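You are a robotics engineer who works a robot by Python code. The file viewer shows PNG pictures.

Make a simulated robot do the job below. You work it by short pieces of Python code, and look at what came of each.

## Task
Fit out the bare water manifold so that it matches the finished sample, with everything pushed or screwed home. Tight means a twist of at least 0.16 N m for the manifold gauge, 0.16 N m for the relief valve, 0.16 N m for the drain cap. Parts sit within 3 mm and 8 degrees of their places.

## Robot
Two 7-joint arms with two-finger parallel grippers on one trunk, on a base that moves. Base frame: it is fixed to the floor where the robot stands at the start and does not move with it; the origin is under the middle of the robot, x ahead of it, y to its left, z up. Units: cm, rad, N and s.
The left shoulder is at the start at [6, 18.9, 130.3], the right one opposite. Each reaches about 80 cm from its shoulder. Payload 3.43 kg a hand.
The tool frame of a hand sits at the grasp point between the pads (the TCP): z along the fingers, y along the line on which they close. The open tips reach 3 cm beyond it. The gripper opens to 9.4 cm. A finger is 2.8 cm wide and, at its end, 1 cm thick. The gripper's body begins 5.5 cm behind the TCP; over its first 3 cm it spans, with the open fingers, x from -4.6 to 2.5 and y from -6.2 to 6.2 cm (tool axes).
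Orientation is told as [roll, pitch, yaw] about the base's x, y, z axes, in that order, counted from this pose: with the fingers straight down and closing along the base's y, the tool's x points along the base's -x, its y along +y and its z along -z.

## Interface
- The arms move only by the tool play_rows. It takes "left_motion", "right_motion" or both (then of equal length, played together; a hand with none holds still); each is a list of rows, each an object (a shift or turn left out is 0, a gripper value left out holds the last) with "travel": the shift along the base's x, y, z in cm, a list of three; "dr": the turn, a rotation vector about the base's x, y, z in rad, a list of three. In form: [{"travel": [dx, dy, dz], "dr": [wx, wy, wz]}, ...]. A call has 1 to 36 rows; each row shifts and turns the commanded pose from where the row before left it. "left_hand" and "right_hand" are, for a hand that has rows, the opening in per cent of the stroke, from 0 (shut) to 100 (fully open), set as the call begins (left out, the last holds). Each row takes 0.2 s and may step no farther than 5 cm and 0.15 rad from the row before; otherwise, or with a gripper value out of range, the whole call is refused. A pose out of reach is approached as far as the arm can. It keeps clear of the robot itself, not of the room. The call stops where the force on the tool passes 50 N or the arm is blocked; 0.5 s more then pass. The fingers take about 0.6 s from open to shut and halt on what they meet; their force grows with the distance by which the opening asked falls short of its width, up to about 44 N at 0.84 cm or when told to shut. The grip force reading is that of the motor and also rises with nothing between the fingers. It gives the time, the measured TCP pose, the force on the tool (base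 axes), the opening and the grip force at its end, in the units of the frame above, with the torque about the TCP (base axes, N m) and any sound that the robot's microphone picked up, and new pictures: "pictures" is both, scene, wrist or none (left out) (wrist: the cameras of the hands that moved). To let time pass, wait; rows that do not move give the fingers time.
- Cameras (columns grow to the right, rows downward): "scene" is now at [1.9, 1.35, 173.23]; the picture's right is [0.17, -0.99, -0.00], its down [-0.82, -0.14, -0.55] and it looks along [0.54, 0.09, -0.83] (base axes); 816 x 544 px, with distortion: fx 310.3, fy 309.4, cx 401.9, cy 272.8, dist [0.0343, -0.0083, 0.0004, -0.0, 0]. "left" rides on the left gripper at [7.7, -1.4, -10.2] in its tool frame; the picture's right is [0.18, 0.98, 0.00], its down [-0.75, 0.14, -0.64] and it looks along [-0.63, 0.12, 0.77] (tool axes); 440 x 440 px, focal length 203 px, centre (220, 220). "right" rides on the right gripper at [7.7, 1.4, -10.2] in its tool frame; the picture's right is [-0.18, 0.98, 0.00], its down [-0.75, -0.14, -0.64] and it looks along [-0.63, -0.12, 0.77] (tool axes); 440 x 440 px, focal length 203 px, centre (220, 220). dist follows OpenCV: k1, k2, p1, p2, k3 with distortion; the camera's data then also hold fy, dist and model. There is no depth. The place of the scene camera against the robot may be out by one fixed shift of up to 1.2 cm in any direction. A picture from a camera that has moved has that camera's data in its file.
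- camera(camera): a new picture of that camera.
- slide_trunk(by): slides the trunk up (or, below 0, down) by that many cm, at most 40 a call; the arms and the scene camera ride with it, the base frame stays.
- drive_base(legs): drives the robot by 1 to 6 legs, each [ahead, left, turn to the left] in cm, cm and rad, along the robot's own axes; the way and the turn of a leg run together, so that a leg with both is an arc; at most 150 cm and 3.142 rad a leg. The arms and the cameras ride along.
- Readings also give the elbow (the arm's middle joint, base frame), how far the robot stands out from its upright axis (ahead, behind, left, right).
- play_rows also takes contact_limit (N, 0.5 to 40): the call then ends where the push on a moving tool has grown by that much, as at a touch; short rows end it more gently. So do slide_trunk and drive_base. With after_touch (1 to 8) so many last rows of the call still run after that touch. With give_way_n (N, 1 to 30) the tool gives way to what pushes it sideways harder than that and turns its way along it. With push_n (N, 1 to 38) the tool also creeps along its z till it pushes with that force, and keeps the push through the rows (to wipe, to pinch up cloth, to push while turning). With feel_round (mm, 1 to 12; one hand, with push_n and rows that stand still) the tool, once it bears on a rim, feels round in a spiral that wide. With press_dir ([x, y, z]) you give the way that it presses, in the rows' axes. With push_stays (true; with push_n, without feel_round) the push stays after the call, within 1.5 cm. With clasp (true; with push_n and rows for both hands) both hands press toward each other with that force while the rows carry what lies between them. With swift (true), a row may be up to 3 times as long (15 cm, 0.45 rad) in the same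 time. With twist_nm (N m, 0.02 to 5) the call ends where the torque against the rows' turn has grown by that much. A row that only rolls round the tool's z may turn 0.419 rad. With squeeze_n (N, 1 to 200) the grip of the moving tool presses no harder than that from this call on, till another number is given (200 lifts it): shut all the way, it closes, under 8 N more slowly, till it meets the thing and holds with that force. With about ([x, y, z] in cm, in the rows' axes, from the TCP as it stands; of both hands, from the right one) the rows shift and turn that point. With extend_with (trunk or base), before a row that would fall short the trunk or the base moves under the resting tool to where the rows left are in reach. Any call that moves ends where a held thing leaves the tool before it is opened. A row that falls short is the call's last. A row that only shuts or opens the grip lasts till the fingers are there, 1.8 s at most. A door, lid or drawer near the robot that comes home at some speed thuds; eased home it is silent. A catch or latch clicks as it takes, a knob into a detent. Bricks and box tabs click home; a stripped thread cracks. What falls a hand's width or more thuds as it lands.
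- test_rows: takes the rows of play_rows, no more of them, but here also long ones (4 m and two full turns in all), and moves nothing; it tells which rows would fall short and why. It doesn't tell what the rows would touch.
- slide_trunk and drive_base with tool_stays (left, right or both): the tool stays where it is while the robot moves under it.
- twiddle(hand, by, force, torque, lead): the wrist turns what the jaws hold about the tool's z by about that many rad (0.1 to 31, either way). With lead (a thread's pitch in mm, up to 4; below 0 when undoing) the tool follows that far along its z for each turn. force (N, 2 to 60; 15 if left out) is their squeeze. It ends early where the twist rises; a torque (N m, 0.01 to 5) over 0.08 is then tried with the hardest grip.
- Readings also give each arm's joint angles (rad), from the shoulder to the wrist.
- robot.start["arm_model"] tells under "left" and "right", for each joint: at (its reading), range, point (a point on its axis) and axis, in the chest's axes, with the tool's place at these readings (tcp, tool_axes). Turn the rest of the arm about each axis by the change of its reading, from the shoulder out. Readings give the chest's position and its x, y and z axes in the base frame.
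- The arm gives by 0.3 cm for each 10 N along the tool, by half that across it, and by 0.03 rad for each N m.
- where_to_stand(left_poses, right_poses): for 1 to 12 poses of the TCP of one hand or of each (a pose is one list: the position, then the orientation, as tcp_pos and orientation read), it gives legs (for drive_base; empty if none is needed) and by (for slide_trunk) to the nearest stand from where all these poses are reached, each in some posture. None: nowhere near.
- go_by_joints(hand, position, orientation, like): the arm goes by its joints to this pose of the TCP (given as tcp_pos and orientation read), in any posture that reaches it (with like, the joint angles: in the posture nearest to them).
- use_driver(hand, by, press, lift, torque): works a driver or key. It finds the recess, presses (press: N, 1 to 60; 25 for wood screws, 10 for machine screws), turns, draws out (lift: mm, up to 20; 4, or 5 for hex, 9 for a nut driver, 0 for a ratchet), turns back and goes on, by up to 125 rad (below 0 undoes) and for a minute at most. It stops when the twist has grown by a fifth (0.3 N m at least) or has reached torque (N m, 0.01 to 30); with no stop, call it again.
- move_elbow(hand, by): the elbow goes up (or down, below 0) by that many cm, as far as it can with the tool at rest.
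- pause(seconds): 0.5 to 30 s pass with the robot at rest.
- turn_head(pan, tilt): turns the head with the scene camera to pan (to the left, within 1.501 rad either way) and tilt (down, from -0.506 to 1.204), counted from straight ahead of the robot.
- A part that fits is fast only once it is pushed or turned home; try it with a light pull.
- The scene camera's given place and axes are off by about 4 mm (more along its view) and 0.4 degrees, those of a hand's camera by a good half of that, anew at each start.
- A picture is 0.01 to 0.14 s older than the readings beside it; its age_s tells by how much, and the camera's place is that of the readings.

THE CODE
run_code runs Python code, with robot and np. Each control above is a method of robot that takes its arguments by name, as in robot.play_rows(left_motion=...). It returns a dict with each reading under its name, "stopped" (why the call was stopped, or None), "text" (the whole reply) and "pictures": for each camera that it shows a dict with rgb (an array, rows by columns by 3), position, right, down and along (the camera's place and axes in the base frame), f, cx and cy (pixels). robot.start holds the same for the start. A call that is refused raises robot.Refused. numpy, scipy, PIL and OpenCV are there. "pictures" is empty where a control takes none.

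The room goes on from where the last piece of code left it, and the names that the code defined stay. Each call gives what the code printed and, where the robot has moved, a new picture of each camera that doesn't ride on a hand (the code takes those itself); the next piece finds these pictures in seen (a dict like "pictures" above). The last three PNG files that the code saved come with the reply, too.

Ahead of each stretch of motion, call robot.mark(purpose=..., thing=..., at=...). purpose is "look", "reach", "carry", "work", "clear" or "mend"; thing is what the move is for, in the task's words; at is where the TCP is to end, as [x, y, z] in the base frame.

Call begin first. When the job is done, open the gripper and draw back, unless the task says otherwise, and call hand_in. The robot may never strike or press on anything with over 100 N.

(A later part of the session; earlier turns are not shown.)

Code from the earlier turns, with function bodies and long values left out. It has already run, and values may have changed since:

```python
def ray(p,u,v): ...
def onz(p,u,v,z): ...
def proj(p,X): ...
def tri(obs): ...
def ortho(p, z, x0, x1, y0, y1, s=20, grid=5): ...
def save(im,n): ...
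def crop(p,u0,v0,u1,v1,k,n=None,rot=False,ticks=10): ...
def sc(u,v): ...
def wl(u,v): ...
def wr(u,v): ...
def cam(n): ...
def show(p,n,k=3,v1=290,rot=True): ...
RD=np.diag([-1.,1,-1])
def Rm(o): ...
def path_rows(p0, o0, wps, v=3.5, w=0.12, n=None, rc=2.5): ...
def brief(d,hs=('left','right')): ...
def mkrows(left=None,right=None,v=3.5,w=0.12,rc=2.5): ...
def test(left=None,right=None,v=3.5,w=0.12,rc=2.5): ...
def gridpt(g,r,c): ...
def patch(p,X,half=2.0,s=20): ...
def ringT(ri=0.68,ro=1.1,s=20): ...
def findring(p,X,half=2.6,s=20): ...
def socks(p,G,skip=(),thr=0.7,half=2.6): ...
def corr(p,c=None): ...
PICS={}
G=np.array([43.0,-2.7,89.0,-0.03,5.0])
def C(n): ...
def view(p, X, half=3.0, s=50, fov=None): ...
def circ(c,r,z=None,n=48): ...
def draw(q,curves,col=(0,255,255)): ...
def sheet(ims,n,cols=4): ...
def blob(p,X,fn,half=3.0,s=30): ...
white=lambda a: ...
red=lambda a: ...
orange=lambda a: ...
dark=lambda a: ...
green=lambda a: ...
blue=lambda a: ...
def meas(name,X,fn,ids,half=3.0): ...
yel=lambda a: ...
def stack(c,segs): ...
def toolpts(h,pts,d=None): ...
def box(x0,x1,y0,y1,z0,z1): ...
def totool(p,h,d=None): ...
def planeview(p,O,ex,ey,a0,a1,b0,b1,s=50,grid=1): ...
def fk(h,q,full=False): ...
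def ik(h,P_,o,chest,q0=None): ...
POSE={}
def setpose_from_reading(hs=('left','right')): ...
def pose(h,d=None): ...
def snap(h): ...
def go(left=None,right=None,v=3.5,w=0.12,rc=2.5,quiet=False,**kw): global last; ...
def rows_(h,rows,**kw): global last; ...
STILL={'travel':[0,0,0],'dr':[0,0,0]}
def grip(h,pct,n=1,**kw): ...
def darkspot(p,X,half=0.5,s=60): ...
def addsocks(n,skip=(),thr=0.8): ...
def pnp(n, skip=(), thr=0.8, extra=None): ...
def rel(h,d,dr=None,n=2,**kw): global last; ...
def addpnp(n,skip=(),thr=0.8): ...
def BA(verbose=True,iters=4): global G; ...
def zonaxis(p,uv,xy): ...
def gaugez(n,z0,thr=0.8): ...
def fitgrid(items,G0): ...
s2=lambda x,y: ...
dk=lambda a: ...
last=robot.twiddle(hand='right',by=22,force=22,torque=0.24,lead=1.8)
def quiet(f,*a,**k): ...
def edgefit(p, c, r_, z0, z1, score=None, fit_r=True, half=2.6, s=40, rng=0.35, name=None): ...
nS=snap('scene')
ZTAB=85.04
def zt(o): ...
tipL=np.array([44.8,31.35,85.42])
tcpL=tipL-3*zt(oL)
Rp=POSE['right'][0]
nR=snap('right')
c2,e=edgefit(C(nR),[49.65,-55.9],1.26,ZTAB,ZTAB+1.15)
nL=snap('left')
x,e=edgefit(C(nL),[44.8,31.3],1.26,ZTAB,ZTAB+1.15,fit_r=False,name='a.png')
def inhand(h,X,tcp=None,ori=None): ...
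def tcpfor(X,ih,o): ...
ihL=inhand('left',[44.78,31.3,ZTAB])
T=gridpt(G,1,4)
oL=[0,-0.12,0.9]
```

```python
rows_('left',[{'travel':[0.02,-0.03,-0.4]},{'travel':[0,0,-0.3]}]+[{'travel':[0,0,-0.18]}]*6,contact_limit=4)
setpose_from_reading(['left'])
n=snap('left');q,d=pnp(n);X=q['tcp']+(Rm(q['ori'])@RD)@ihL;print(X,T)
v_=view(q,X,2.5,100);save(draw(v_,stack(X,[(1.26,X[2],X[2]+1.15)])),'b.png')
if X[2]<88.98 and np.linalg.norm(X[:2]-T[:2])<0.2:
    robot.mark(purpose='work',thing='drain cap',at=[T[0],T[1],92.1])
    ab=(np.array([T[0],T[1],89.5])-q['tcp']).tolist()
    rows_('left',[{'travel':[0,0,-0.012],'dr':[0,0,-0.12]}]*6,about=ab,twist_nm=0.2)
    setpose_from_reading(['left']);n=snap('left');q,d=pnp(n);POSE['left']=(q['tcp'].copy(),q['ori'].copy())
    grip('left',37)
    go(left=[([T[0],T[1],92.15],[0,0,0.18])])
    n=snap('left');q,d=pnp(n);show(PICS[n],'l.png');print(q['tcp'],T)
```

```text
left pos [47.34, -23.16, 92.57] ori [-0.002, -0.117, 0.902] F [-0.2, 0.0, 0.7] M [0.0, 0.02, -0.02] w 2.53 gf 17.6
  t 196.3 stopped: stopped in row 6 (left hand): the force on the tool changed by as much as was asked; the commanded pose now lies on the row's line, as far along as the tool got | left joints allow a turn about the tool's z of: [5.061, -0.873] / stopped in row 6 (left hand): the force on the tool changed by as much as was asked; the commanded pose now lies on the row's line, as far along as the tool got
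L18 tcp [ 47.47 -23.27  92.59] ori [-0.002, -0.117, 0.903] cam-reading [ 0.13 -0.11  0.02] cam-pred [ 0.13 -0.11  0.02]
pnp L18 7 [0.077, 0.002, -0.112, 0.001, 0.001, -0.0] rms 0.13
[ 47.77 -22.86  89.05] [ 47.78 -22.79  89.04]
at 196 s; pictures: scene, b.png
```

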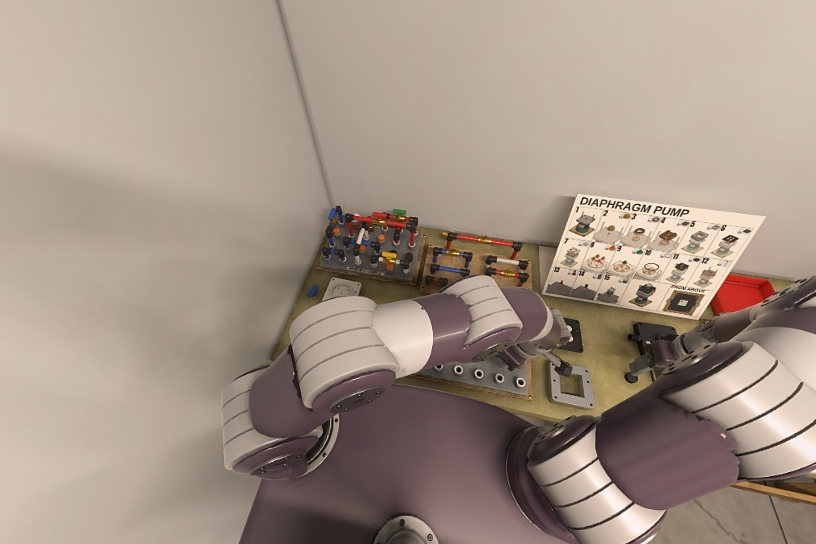

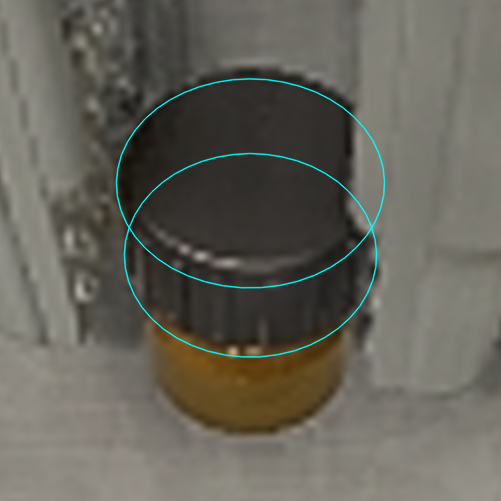

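```python
robot.mark(purpose='work',thing='drain cap',at=[T[0],T[1],92.1])
ab=(np.array([T[0],T[1],89.5])-q['tcp']).tolist()
rows_('left',[STILL]*2+[{'dr':[0,0,-0.11]}]*8,about=ab,twist_nm=0.2,push_n=5)
setpose_from_reading(['left']);n=snap('left');q,d=pnp(n)
X=q['tcp']+(Rm(q['ori'])@RD)@ihL;print(X,T)
v_=view(q,X,2.5,100);save(draw(v_,stack(X,[(1.26,X[2],X[2]+1.15)])),'b.png')
```

```text
left pos [47.02, -22.89, 92.22] ori [-0.001, -0.122, 0.022] F [-0.8, 3.0, 6.5] M [-0.01, -0.01, 0.09] w 2.53 gf 17.0
  t 198.8 stopped: None | left joints allow a turn about the tool's z of: [4.189, -1.745]
L19 tcp [ 47.22 -22.85  92.26] ori [-0.002, -0.122, 0.021] cam-reading [0.2  0.04 0.04] cam-pred [0.2  0.04 0.04]
pnp L19 10 [0.043, -0.002, -0.05, -0.0, -0.0, 0.001] rms 0.1
[ 47.74 -22.76  88.79] [ 47.78 -22.79  89.04]
at 199 s; pictures: scene, b.png
```

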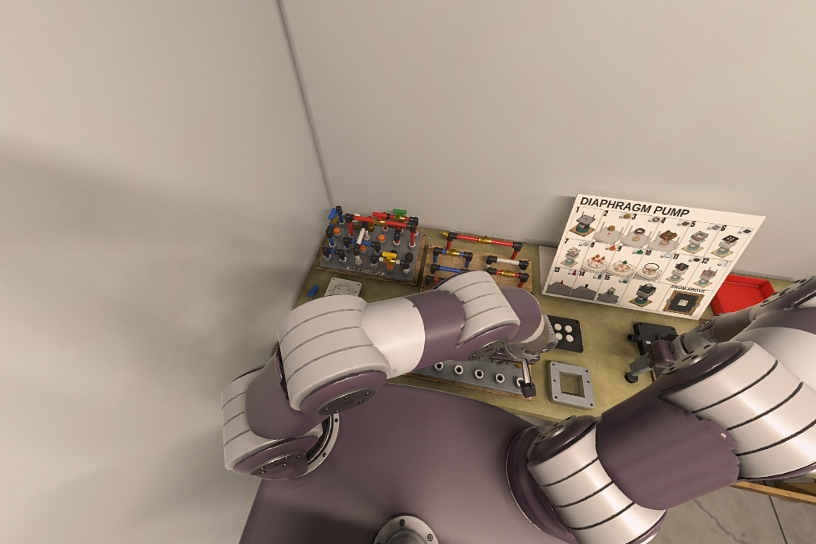

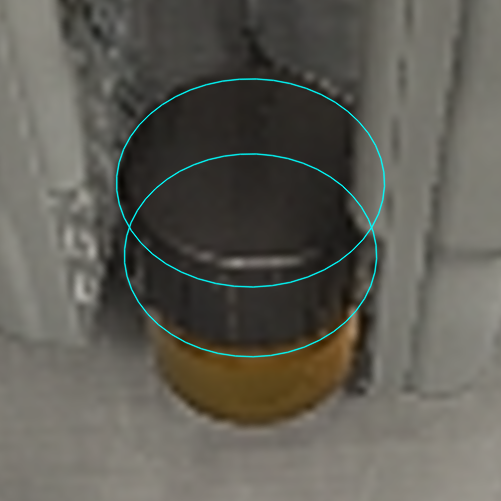

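```python
grip('left',37)
n=snap('left');q,d=pnp(n);POSE['left']=(q['tcp'].copy(),q['ori'].copy())
go(left=[([T[0],T[1],92.12],[0,0,0.02])],w=0.05)
n=snap('left');q,d=pnp(n);print(q['tcp'],T)
e=T[:2]-q['tcp'][:2]
if np.linalg.norm(e)>0.14: rel('left',[0.8*e[0],0.8*e[1],0],n=1)
print(edgefit(q,T,1.26,88.8,89.95,fit_r=False,name='a.png'))
last=robot.twiddle(hand='left',by=22,force=22,torque=0.24,lead=1.8);brief(last,['left'])
setpose_from_reading(['left'])
n=snap('left');q,d=pnp(n,thr=0.75);show(PICS[n],'l.png');print(q['tcp'],T)
X=np.array([T[0],T[1],88.25]);v_=view(q,X,2.5,100);save(draw(v_,stack(X,[(1.26,X[2],X[2]+1.15)])),'b.png')
```

```text
left pos [47.01, -22.92, 92.23] ori [0.0, -0.121, 0.02] F [-0.3, 0.3, 1.1] M [-0.02, 0.04, 0.01] w 3.52 gf 0.1
  t 199.9 stopped: None | left joints allow a turn about the tool's z of: [4.189, -1.745]
L20 tcp [ 47.2  -22.87  92.27] ori [-0.0, -0.121, 0.021] cam-reading [0.19 0.05 0.04] cam-pred [-0.01 -0.02  0.01]
pnp L20 9 [0.046, -0.0, -0.05, 0.0, -0.0, 0.001] rms 0.08
left pos [47.55, -22.68, 92.17] ori [-0.004, 0.005, 0.015] F [0.2, -0.9, 0.0] M [0.03, 0.01, 0.02] w 3.52 gf 0.1
  t 201.3 stopped: None | left joints allow a turn about the tool's z of: [3.84, -1.92]
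L21 tcp [ 47.82 -22.72  91.99] ori [-0.003, 0.003, 0.015] cam-reading [ 0.27 -0.04 -0.18] cam-pred [ 0.04  0.08 -0.13]
pnp L21 9 [0.02, -0.084, 0.095, 0.0, -0.0, -0.0] rms 0.1
[ 47.84 -22.8   92.09] [ 47.78 -22.79  89.04]
(array([ 47.82, -22.76,   1.26]), 0.012904873824439358)
left pos [47.64, -22.88, 91.65] ori [-0.019, -0.001, -1.739] F [-0.6, -0.4, 0.3] M [0.02, 0.01, -0.04] w 4.03 gf 0.0
  t 263.8 stopped: the twist at the wrist rose to the torque asked for | fingers rolled: 18.343 / strokes: 8 / stopped: the twist at the wrist rose to the torque asked for
L22 tcp [ 47.88 -22.86  91.61] ori [-0.019, -0.002, -1.738] cam-reading [ 0.24  0.02 -0.04] cam-pred [ 0.24  0.02 -0.04]
pnp L22 7 [-0.06, 0.028, 0.017, -0.0, -0.0, -0.0] rms 0.16
[ 47.82 -22.84  91.63] [ 47.78 -22.79  89.04]
at 264 s; pictures: scene, a.png, l.png, b.png
```

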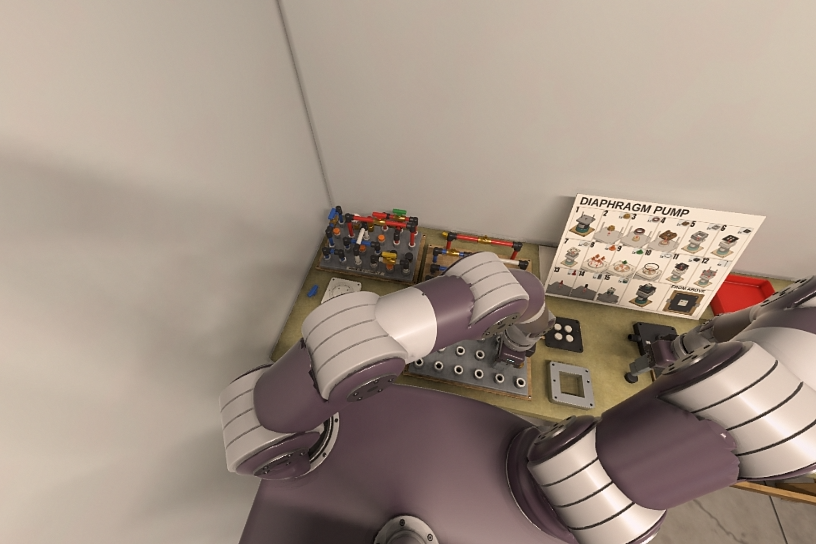

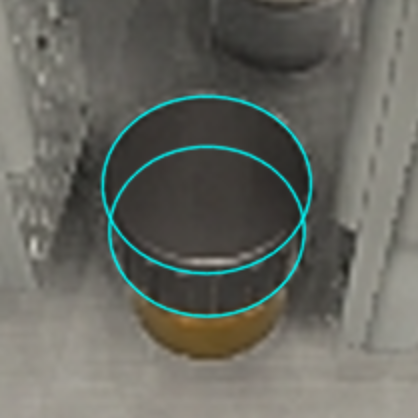

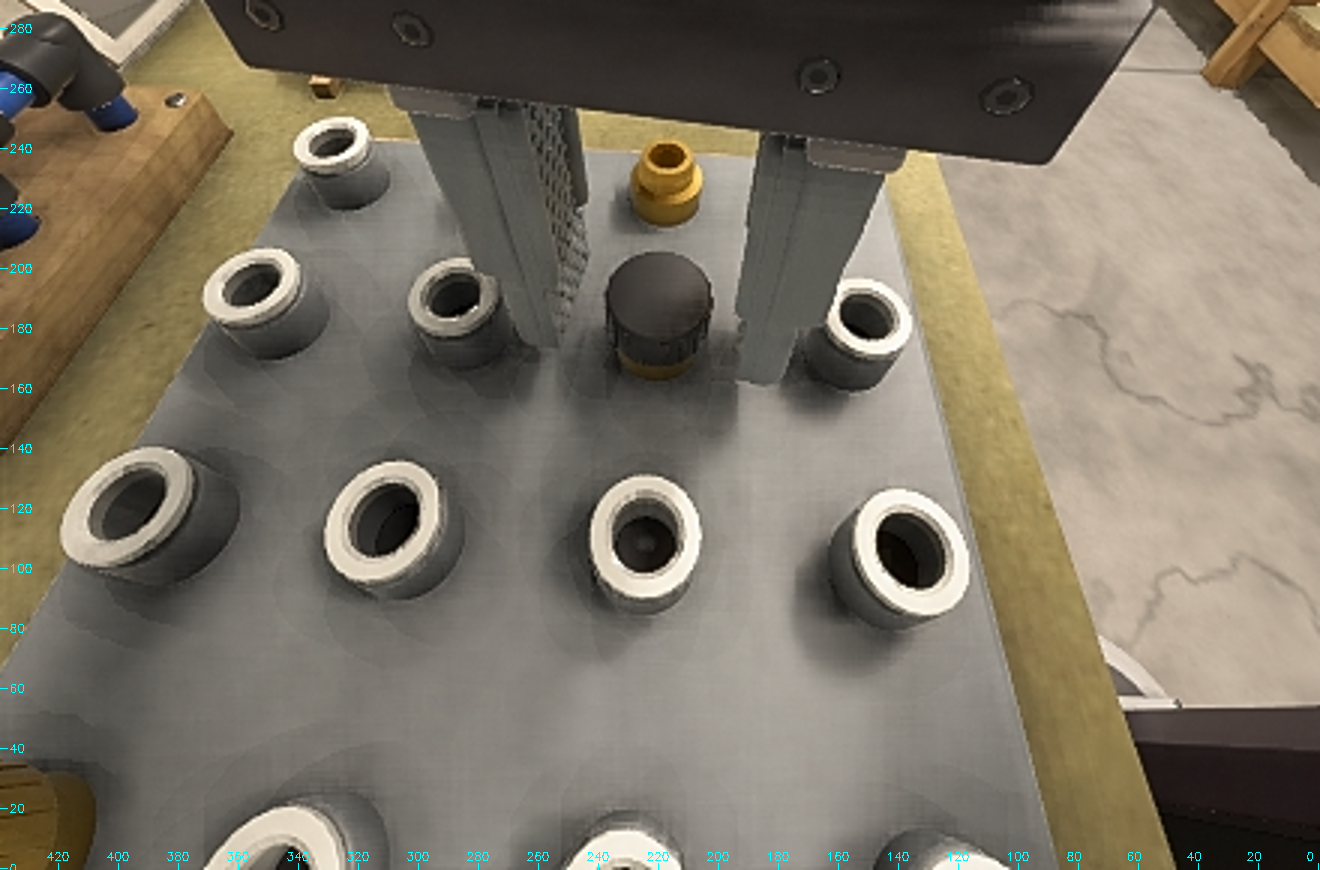

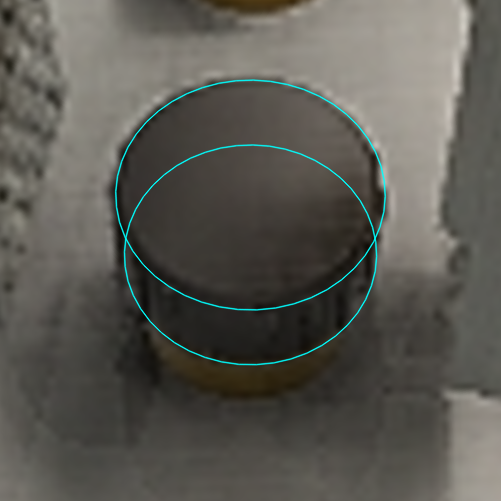

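```python
Lp=POSE['left'][0]
robot.mark(purpose='reach',thing='drain cap',at=[49.8,-55.97,88.35])
go(left=[(Lp+[0,0,4],None),([51,3,96],[0,0,-0.15]),([51.3,7,94],[0,0,0])],right=[([49.8,-55.97,88.35],[0,0,0])],left_hand=38,rc=2,w=0.14)
nL=snap('left');nR=snap('right');show(PICS[nL],'l.png')
c2,e=edgefit(C(nR),[49.8,-56],1.26,ZTAB,ZTAB+1.15,name='a.png');print(c2,e,toolpts('right',[0,0,3]))
osc=lambda a:a[...,0]-a[...,1]*1.2
for y in(7,12,17,22):
    print(y,[np.round(edgefit(C(n),[51.3+(y-7)*.035,y+.05],1.0,86.75,87.7,score=osc,half=2)[0],2).tolist() for n in('L3','L4','L5',nL) if 25<proj(C(n),[51.3,y,87])[0]<415 and proj(C(n),[51.3,y,87])[1]>30])
edgefit(C('L5'),[51.4,12.05],1.0,86.75,87.7,score=osc,half=2,name='b.png')
```

```text
left pos [51.04, 7.01, 93.77] ori [0.001, 0.003, 0.0] F [-0.1, -1.1, 0.8] M [-0.01, 0.0, -0.02] w 3.62 gf 0.1
right pos [49.74, -56.08, 88.13] ori [0.004, 0.0, -0.006] F [0.2, 0.9, 0.5] M [-0.02, -0.01, 0.03] w 4.35 gf 0.1
  t 267.3 stopped: None | left joints allow a turn about the tool's z of: [6.109, -2.618] / right joints allow a turn about the tool's z of: [3.84, -2.094]
L23 tcp [51.32  6.91 93.81] ori [-0.0, 0.004, 0.0] cam-reading [ 0.28 -0.1   0.04] cam-pred [ 0.02 -0.09 -0.19]
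R14 tcp [ 49.56 -56.02  88.22] ori [0.002, 0.002, -0.003] cam-reading [-0.18  0.06  0.09] cam-pred [-0.24 -0.05 -0.13]
[ 49.56 -56.09   1.26] 0.002020092722573544 [ 49.55 -56.02  85.22]
7 [[51.2, 7.2, 1.03], [51.21, 7.1, 1.01], [51.3, 7.19, 1.01], [51.33, 7.12, 1.02]]
12 [[51.35, 12.25, 1.01], [51.36, 12.14, 1.01], [51.44, 12.24, 1.03], [51.46, 12.14, 1.01]]
17 [[51.52, 17.27, 1.02], [51.52, 17.17, 1.02], [51.59, 17.28, 1.04], [51.62, 17.16, 1.03]]
22 [[51.67, 22.28, 1.03], [51.78, 22.17, 1.03]]
at 267 s; pictures: scene, l.png, a.png, b.png
```

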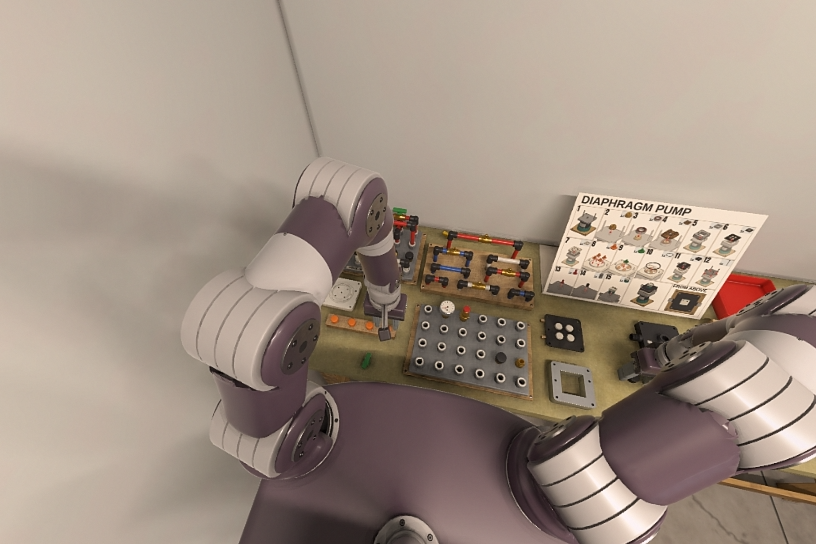

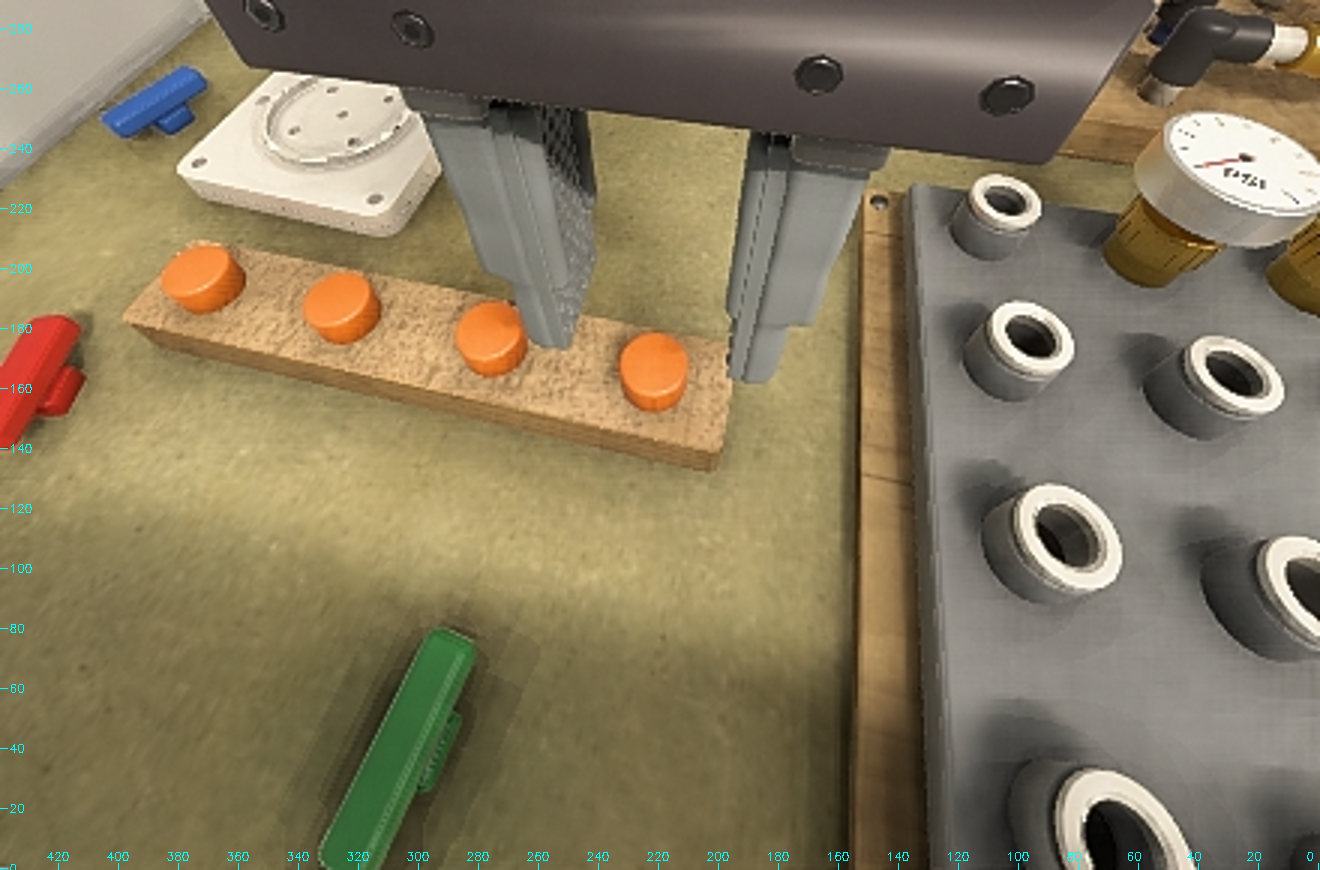

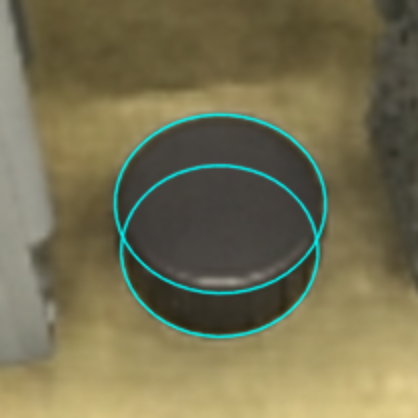

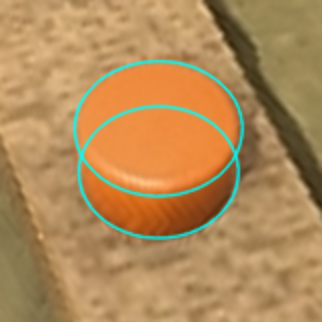

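```python
ihR=inhand('right',[c2[0],c2[1],ZTAB]);ihR[1]=0;print(ihR)
grip('right',22)
T=gridpt(G,1,5);oR=[0,0,1.0]
if 2.2<last['right_width']<2.7:
    hov=tcpfor([T[0],T[1],90.0],ihR,oR)
    robot.mark(purpose='carry',thing='drain cap',at=(hov-[0,0,1.2]).tolist())
    go(right=[([49.5,-55,95],[0,0,0]),(hov+[0,-2,2],oR),(hov,None)],v=3.8)
    n=snap('right');q,d=pnp(n);show(PICS[n],'r.png')
    X=q['tcp']+(Rm(q['ori'])@RD)@ihR;print(X,T)
    v_=view(q,X,2.5,100);save(draw(v_,stack(X,[(1.26,X[2],X[2]+1.15)])),'b.png')
```

```text
[-0.01  0.    3.18]
right pos [49.72, -56.1, 88.1] ori [0.003, 0.001, 0.006] F [0.0, -0.7, 0.0] M [0.02, 0.04, 0.02] w 2.49 gf 21.0
  t 267.8 stopped: None | right joints allow a turn about the tool's z of: [3.84, -2.094]
right pos [47.47, -28.16, 93.17] ori [-0.002, -0.003, 1.009] F [-0.8, 0.8, -0.1] M [-0.01, 0.01, 0.01] w 2.49 gf 20.5
  t 270.9 stopped: None | right joints allow a turn about the tool's z of: [6.283, -4.538]
R15 tcp [ 47.51 -27.89  93.26] ori [-0.004, -0.0, 1.011] cam-reading [0.04 0.27 0.09] cam-pred [-0.1  -0.09  0.08]
pnp R15 5 [0.08, -0.193, -0.096, -0.0, 0.0, -0.0] rms 0.07
[ 47.6  -28.08  89.98] [ 47.62 -27.79  89.04]
at 271 s; pictures: scene, r.png, b.png
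```

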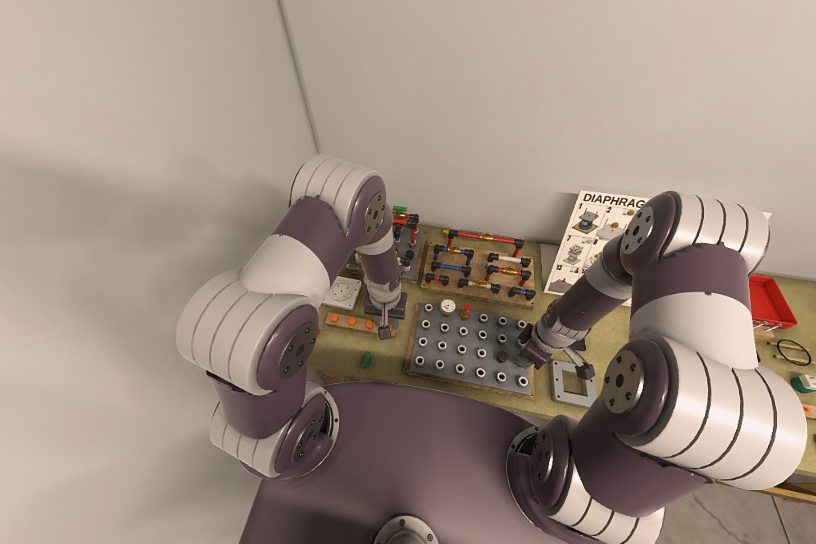

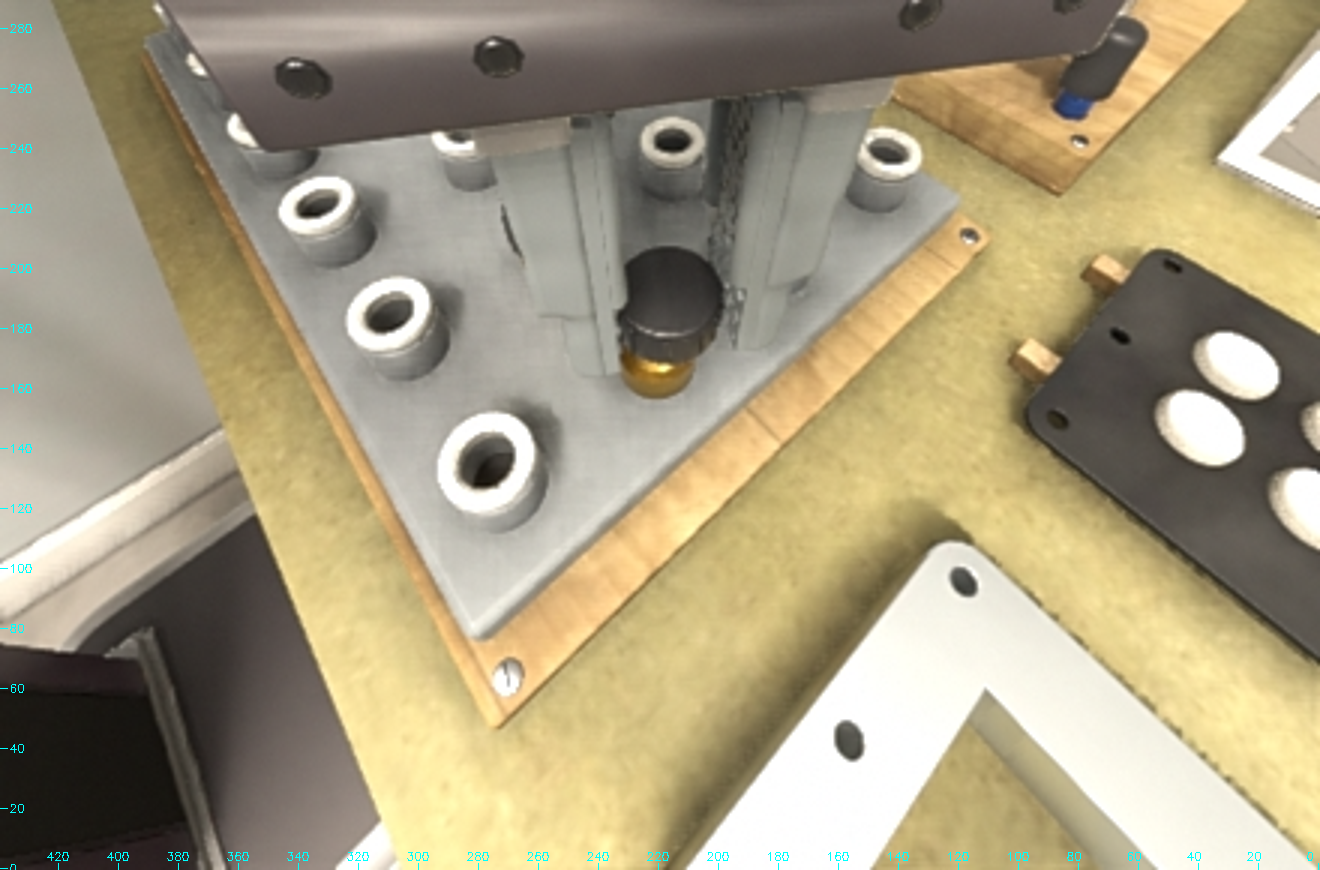

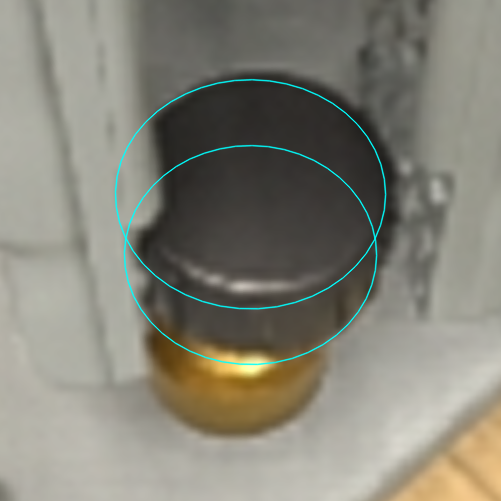

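```python
ihR=np.array([-0.05,-0.09,3.18])
def where(h,ih,skip=(),thr=0.8):
    n=snap(h);q,d=pnp(n,skip,thr);return q['tcp']+(Rm(q['ori'])@RD)@ih,q,n
rel('right',[-0.07,0.23,-0.6])
X,q,n=where('right',ihR);print(X,T);e=T-X
rows_('right',[{'travel':[0.85*e[0],0.85*e[1],-0.1]}]+[{'travel':[0,0,-0.18]}]*5,contact_limit=4);setpose_from_reading(['right'])
X,q,n=where('right',ihR);print(X,T)
if np.linalg.norm((X-T)[:2])<0.15:
    robot.mark(purpose='work',thing='drain cap',at=[T[0],T[1],91.6])
    rows_('right',[STILL]+[{'dr':[0,0,-0.25]}]*8,twist_nm=0.2,push_n=4);setpose_from_reading(['right'])
    X,q,n=where('right',ihR);print(X,T,q['tcp'])
v_=view(q,X,2.5,100);save(draw(v_,stack(X,[(1.26,X[2],X[2]+1.15)])),'b.png')
```

```text
right pos [47.48, -27.66, 92.51] ori [-0.002, -0.003, 1.007] F [-0.5, -0.1, -0.5] M [0.0, 0.03, 0.02] w 2.49 gf 20.8
  t 271.7 stopped: None | right joints allow a turn about the tool's z of: [6.283, -4.538]
R16 tcp [ 47.55 -27.52  92.53] ori [-0.001, -0.002, 1.007] cam-reading [0.07 0.14 0.02] cam-pred [ 0.11  0.13 -0.13]
pnp R16 5 [-0.014, -0.225, -0.031, -0.0, -0.0, 0.001] rms 0.07
[ 47.64 -27.75  89.32] [ 47.62 -27.79  89.04]
right pos [47.49, -27.67, 92.04] ori [-0.002, -0.003, 1.007] F [0.6, -1.5, -0.6] M [-0.02, -0.03, 0.02] w 2.49 gf 20.6
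  t 273.1 stopped: stopped in row 5 (right hand): the force on the tool changed by as much as was asked; the commanded pose now lies on the row's line, as far along as the tool got | right joints allow a turn about the tool's z of: [6.283, -4.538] / stopped in row 5 (right hand): the force on the tool changed by as much as was asked; the commanded pose now lies on the row's line, as far along as the tool got
R17 tcp [ 47.47 -27.59  92.01] ori [-0.003, -0.001, 1.008] cam-reading [-0.02  0.08 -0.03] cam-pred [-0.02  0.08 -0.03]
pnp R17 4 [0.058, -0.159, 0.044, -0.0, -0.0, 0.001] rms 0.06
[ 47.64 -27.75  88.88] [ 47.62 -27.79  89.04]
right pos [47.58, -27.82, 92.05] ori [-0.003, -0.008, -0.993] F [0.1, -5.5, 4.0] M [0.0, -0.07, 0.01] w 2.49 gf 20.5
  t 275.3 stopped: None | right joints allow a turn about the tool's z of: [2.094, -6.283]
R18 tcp [ 47.6  -27.75  92.  ] ori [-0.004, -0.009, -0.993] cam-reading [ 0.02  0.07 -0.05] cam-pred [ 0.02  0.07 -0.05]
pnp R18 6 [0.092, 0.119, 0.004, 0.0, 0.0, 0.001] rms 0.11
[ 47.66 -27.75  88.83] [ 47.62 -27.79  89.04] [ 47.7  -27.62  92.  ]
at 275 s; pictures: scene, b.png
```

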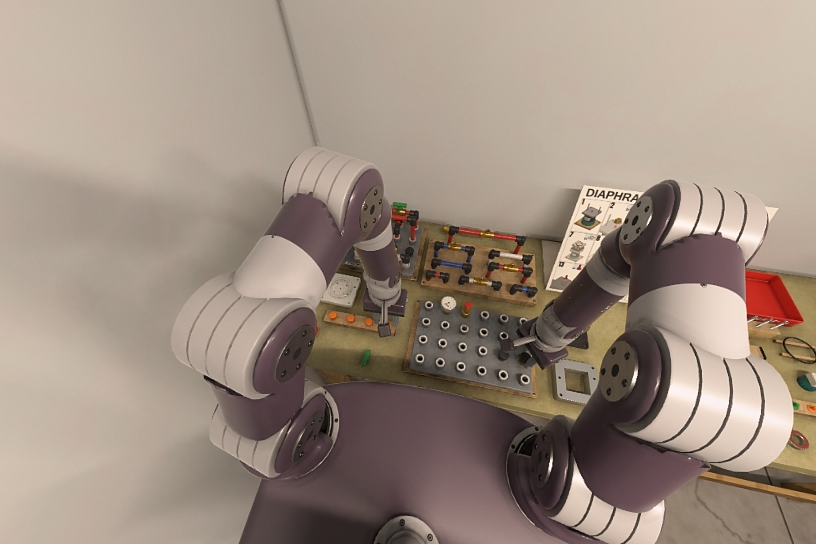

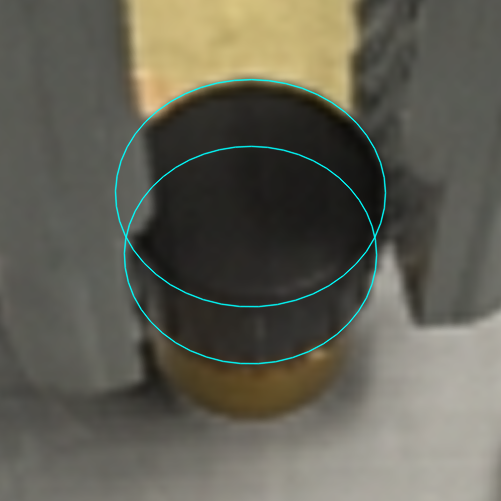

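```python
rel('right',[-0.02,-0.1,0.08],n=1)
last=robot.twiddle(hand='right',by=21,force=22,torque=0.24,lead=1.8);brief(last,['right'])
setpose_from_reading(['right'])
n=snap('right');q,d=pnp(n,thr=0.75);show(PICS[n],'r.png');print(q['tcp'],T,last['chest position'])
X=np.array([T[0],T[1],88.25]);v_=view(q,X,2.5,100);save(draw(v_,stack(X,[(1.26,X[2],X[2]+1.15)])),'b.png')
```

```text
right pos [47.57, -27.82, 92.05] ori [-0.001, -0.006, -0.993] F [-0.8, -1.3, -1.6] M [0.03, -0.15, -0.01] w 2.49 gf 20.9
  t 275.7 stopped: None | right joints allow a turn about the tool's z of: [5.061, -6.283]
right pos [47.4, -27.81, 91.54] ori [0.007, 0.008, 1.868] F [0.0, -0.3, 0.3] M [-0.03, -0.02, 0.02] w 3.98 gf 0.1
  t 329.5 stopped: the twist at the wrist rose to the torque asked for | fingers rolled: 16.441 / strokes: 7 / stopped: the twist at the wrist rose to the torque asked for
R19 tcp [ 47.41 -27.64  91.55] ori [0.004, 0.008, 1.869] cam-reading [0.01 0.17 0.01] cam-pred [0.01 0.17 0.01]
pnp R19 3 [0.162, -0.332, -0.014, -0.0, -0.0, -0.0] rms 0.06
[ 47.57 -27.98  91.53] [ 47.62 -27.79  89.04] [16.4, -4.18, 121.91]
at 330 s; pictures: scene, r.png, b.png
```

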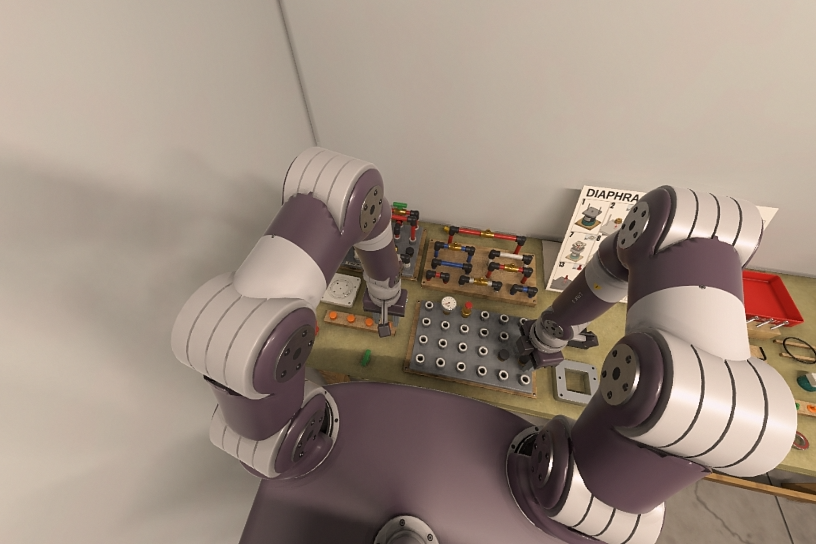

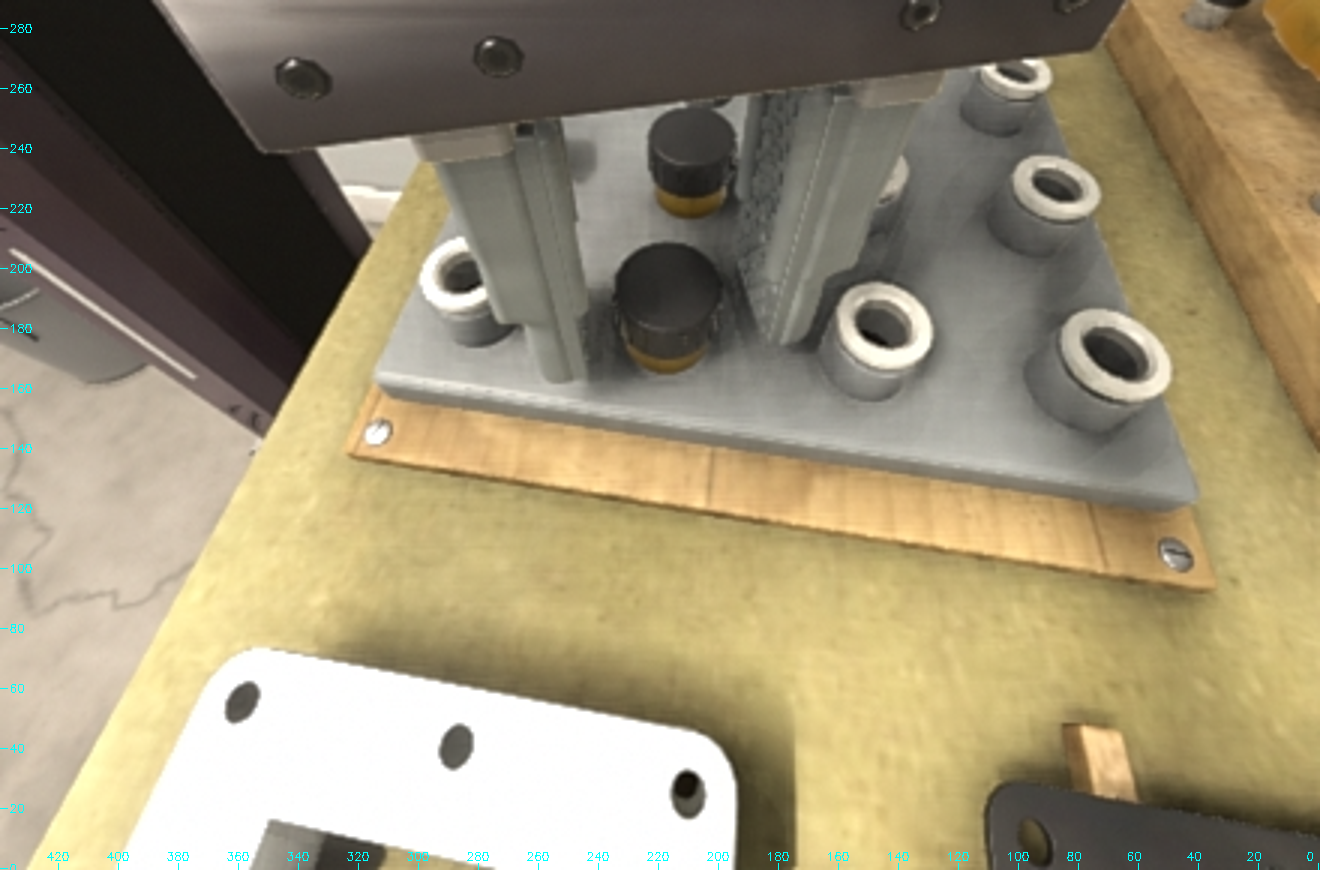

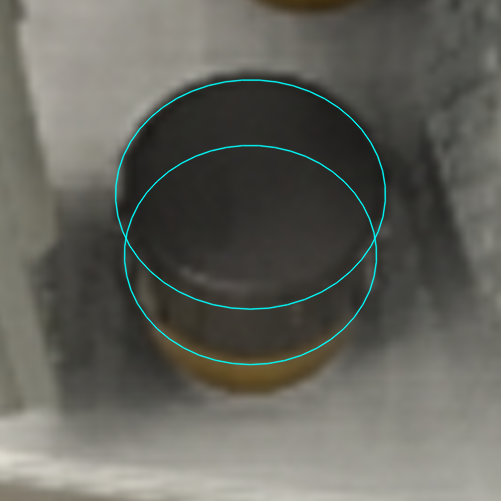

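```python
for n in('R15','R16','R17','R18','R19','L17','L19','L21','L22','L23'): quiet(addpnp,n)
BA(False)
def segfit(n,X,fn,half):
    b=blob(C(n),X,fn,half);return b[0] if b else None
# bridge rows: ortho overlays at their axis heights
ims=[]
for n in('R2','R3'):
    ims.append(ortho(C(n),91.2,64.5,74.5,-33,0,s=42,grid=1))
save(np.vstack(ims),'a.png')
ims=[]
for n in('R2','R3'):
    ims.append(ortho(C(n),93.5,68.5,78.5,-33,0,s=42,grid=1))
save(np.vstack(ims),'b.png')
```

```text
G [43.3807, -2.6086, 88.9145, -0.0336, 4.9981] sd [0.022, 0.022, 0.094, 0.001, 0.003]
left [-0.0382, -0.015, 0.1787, -0.0, 0.0017, 0.0019] sd [0.03, 0.06, 0.07] mount [  7.59  -1.42 -10.05]
right [0.0772, -0.0954, 0.5091, -0.0029, 0.004, 0.0007] sd [0.03, 0.07, 0.07] mount [ 7.44  1.43 -9.75]
scene [-0.4274, 0.2999, 1.0504, -0.001, 0.0047, 0.0045] sd [0.23, 0.25, 0.14] mount
at 330 s; pictures: a.png, b.png
```

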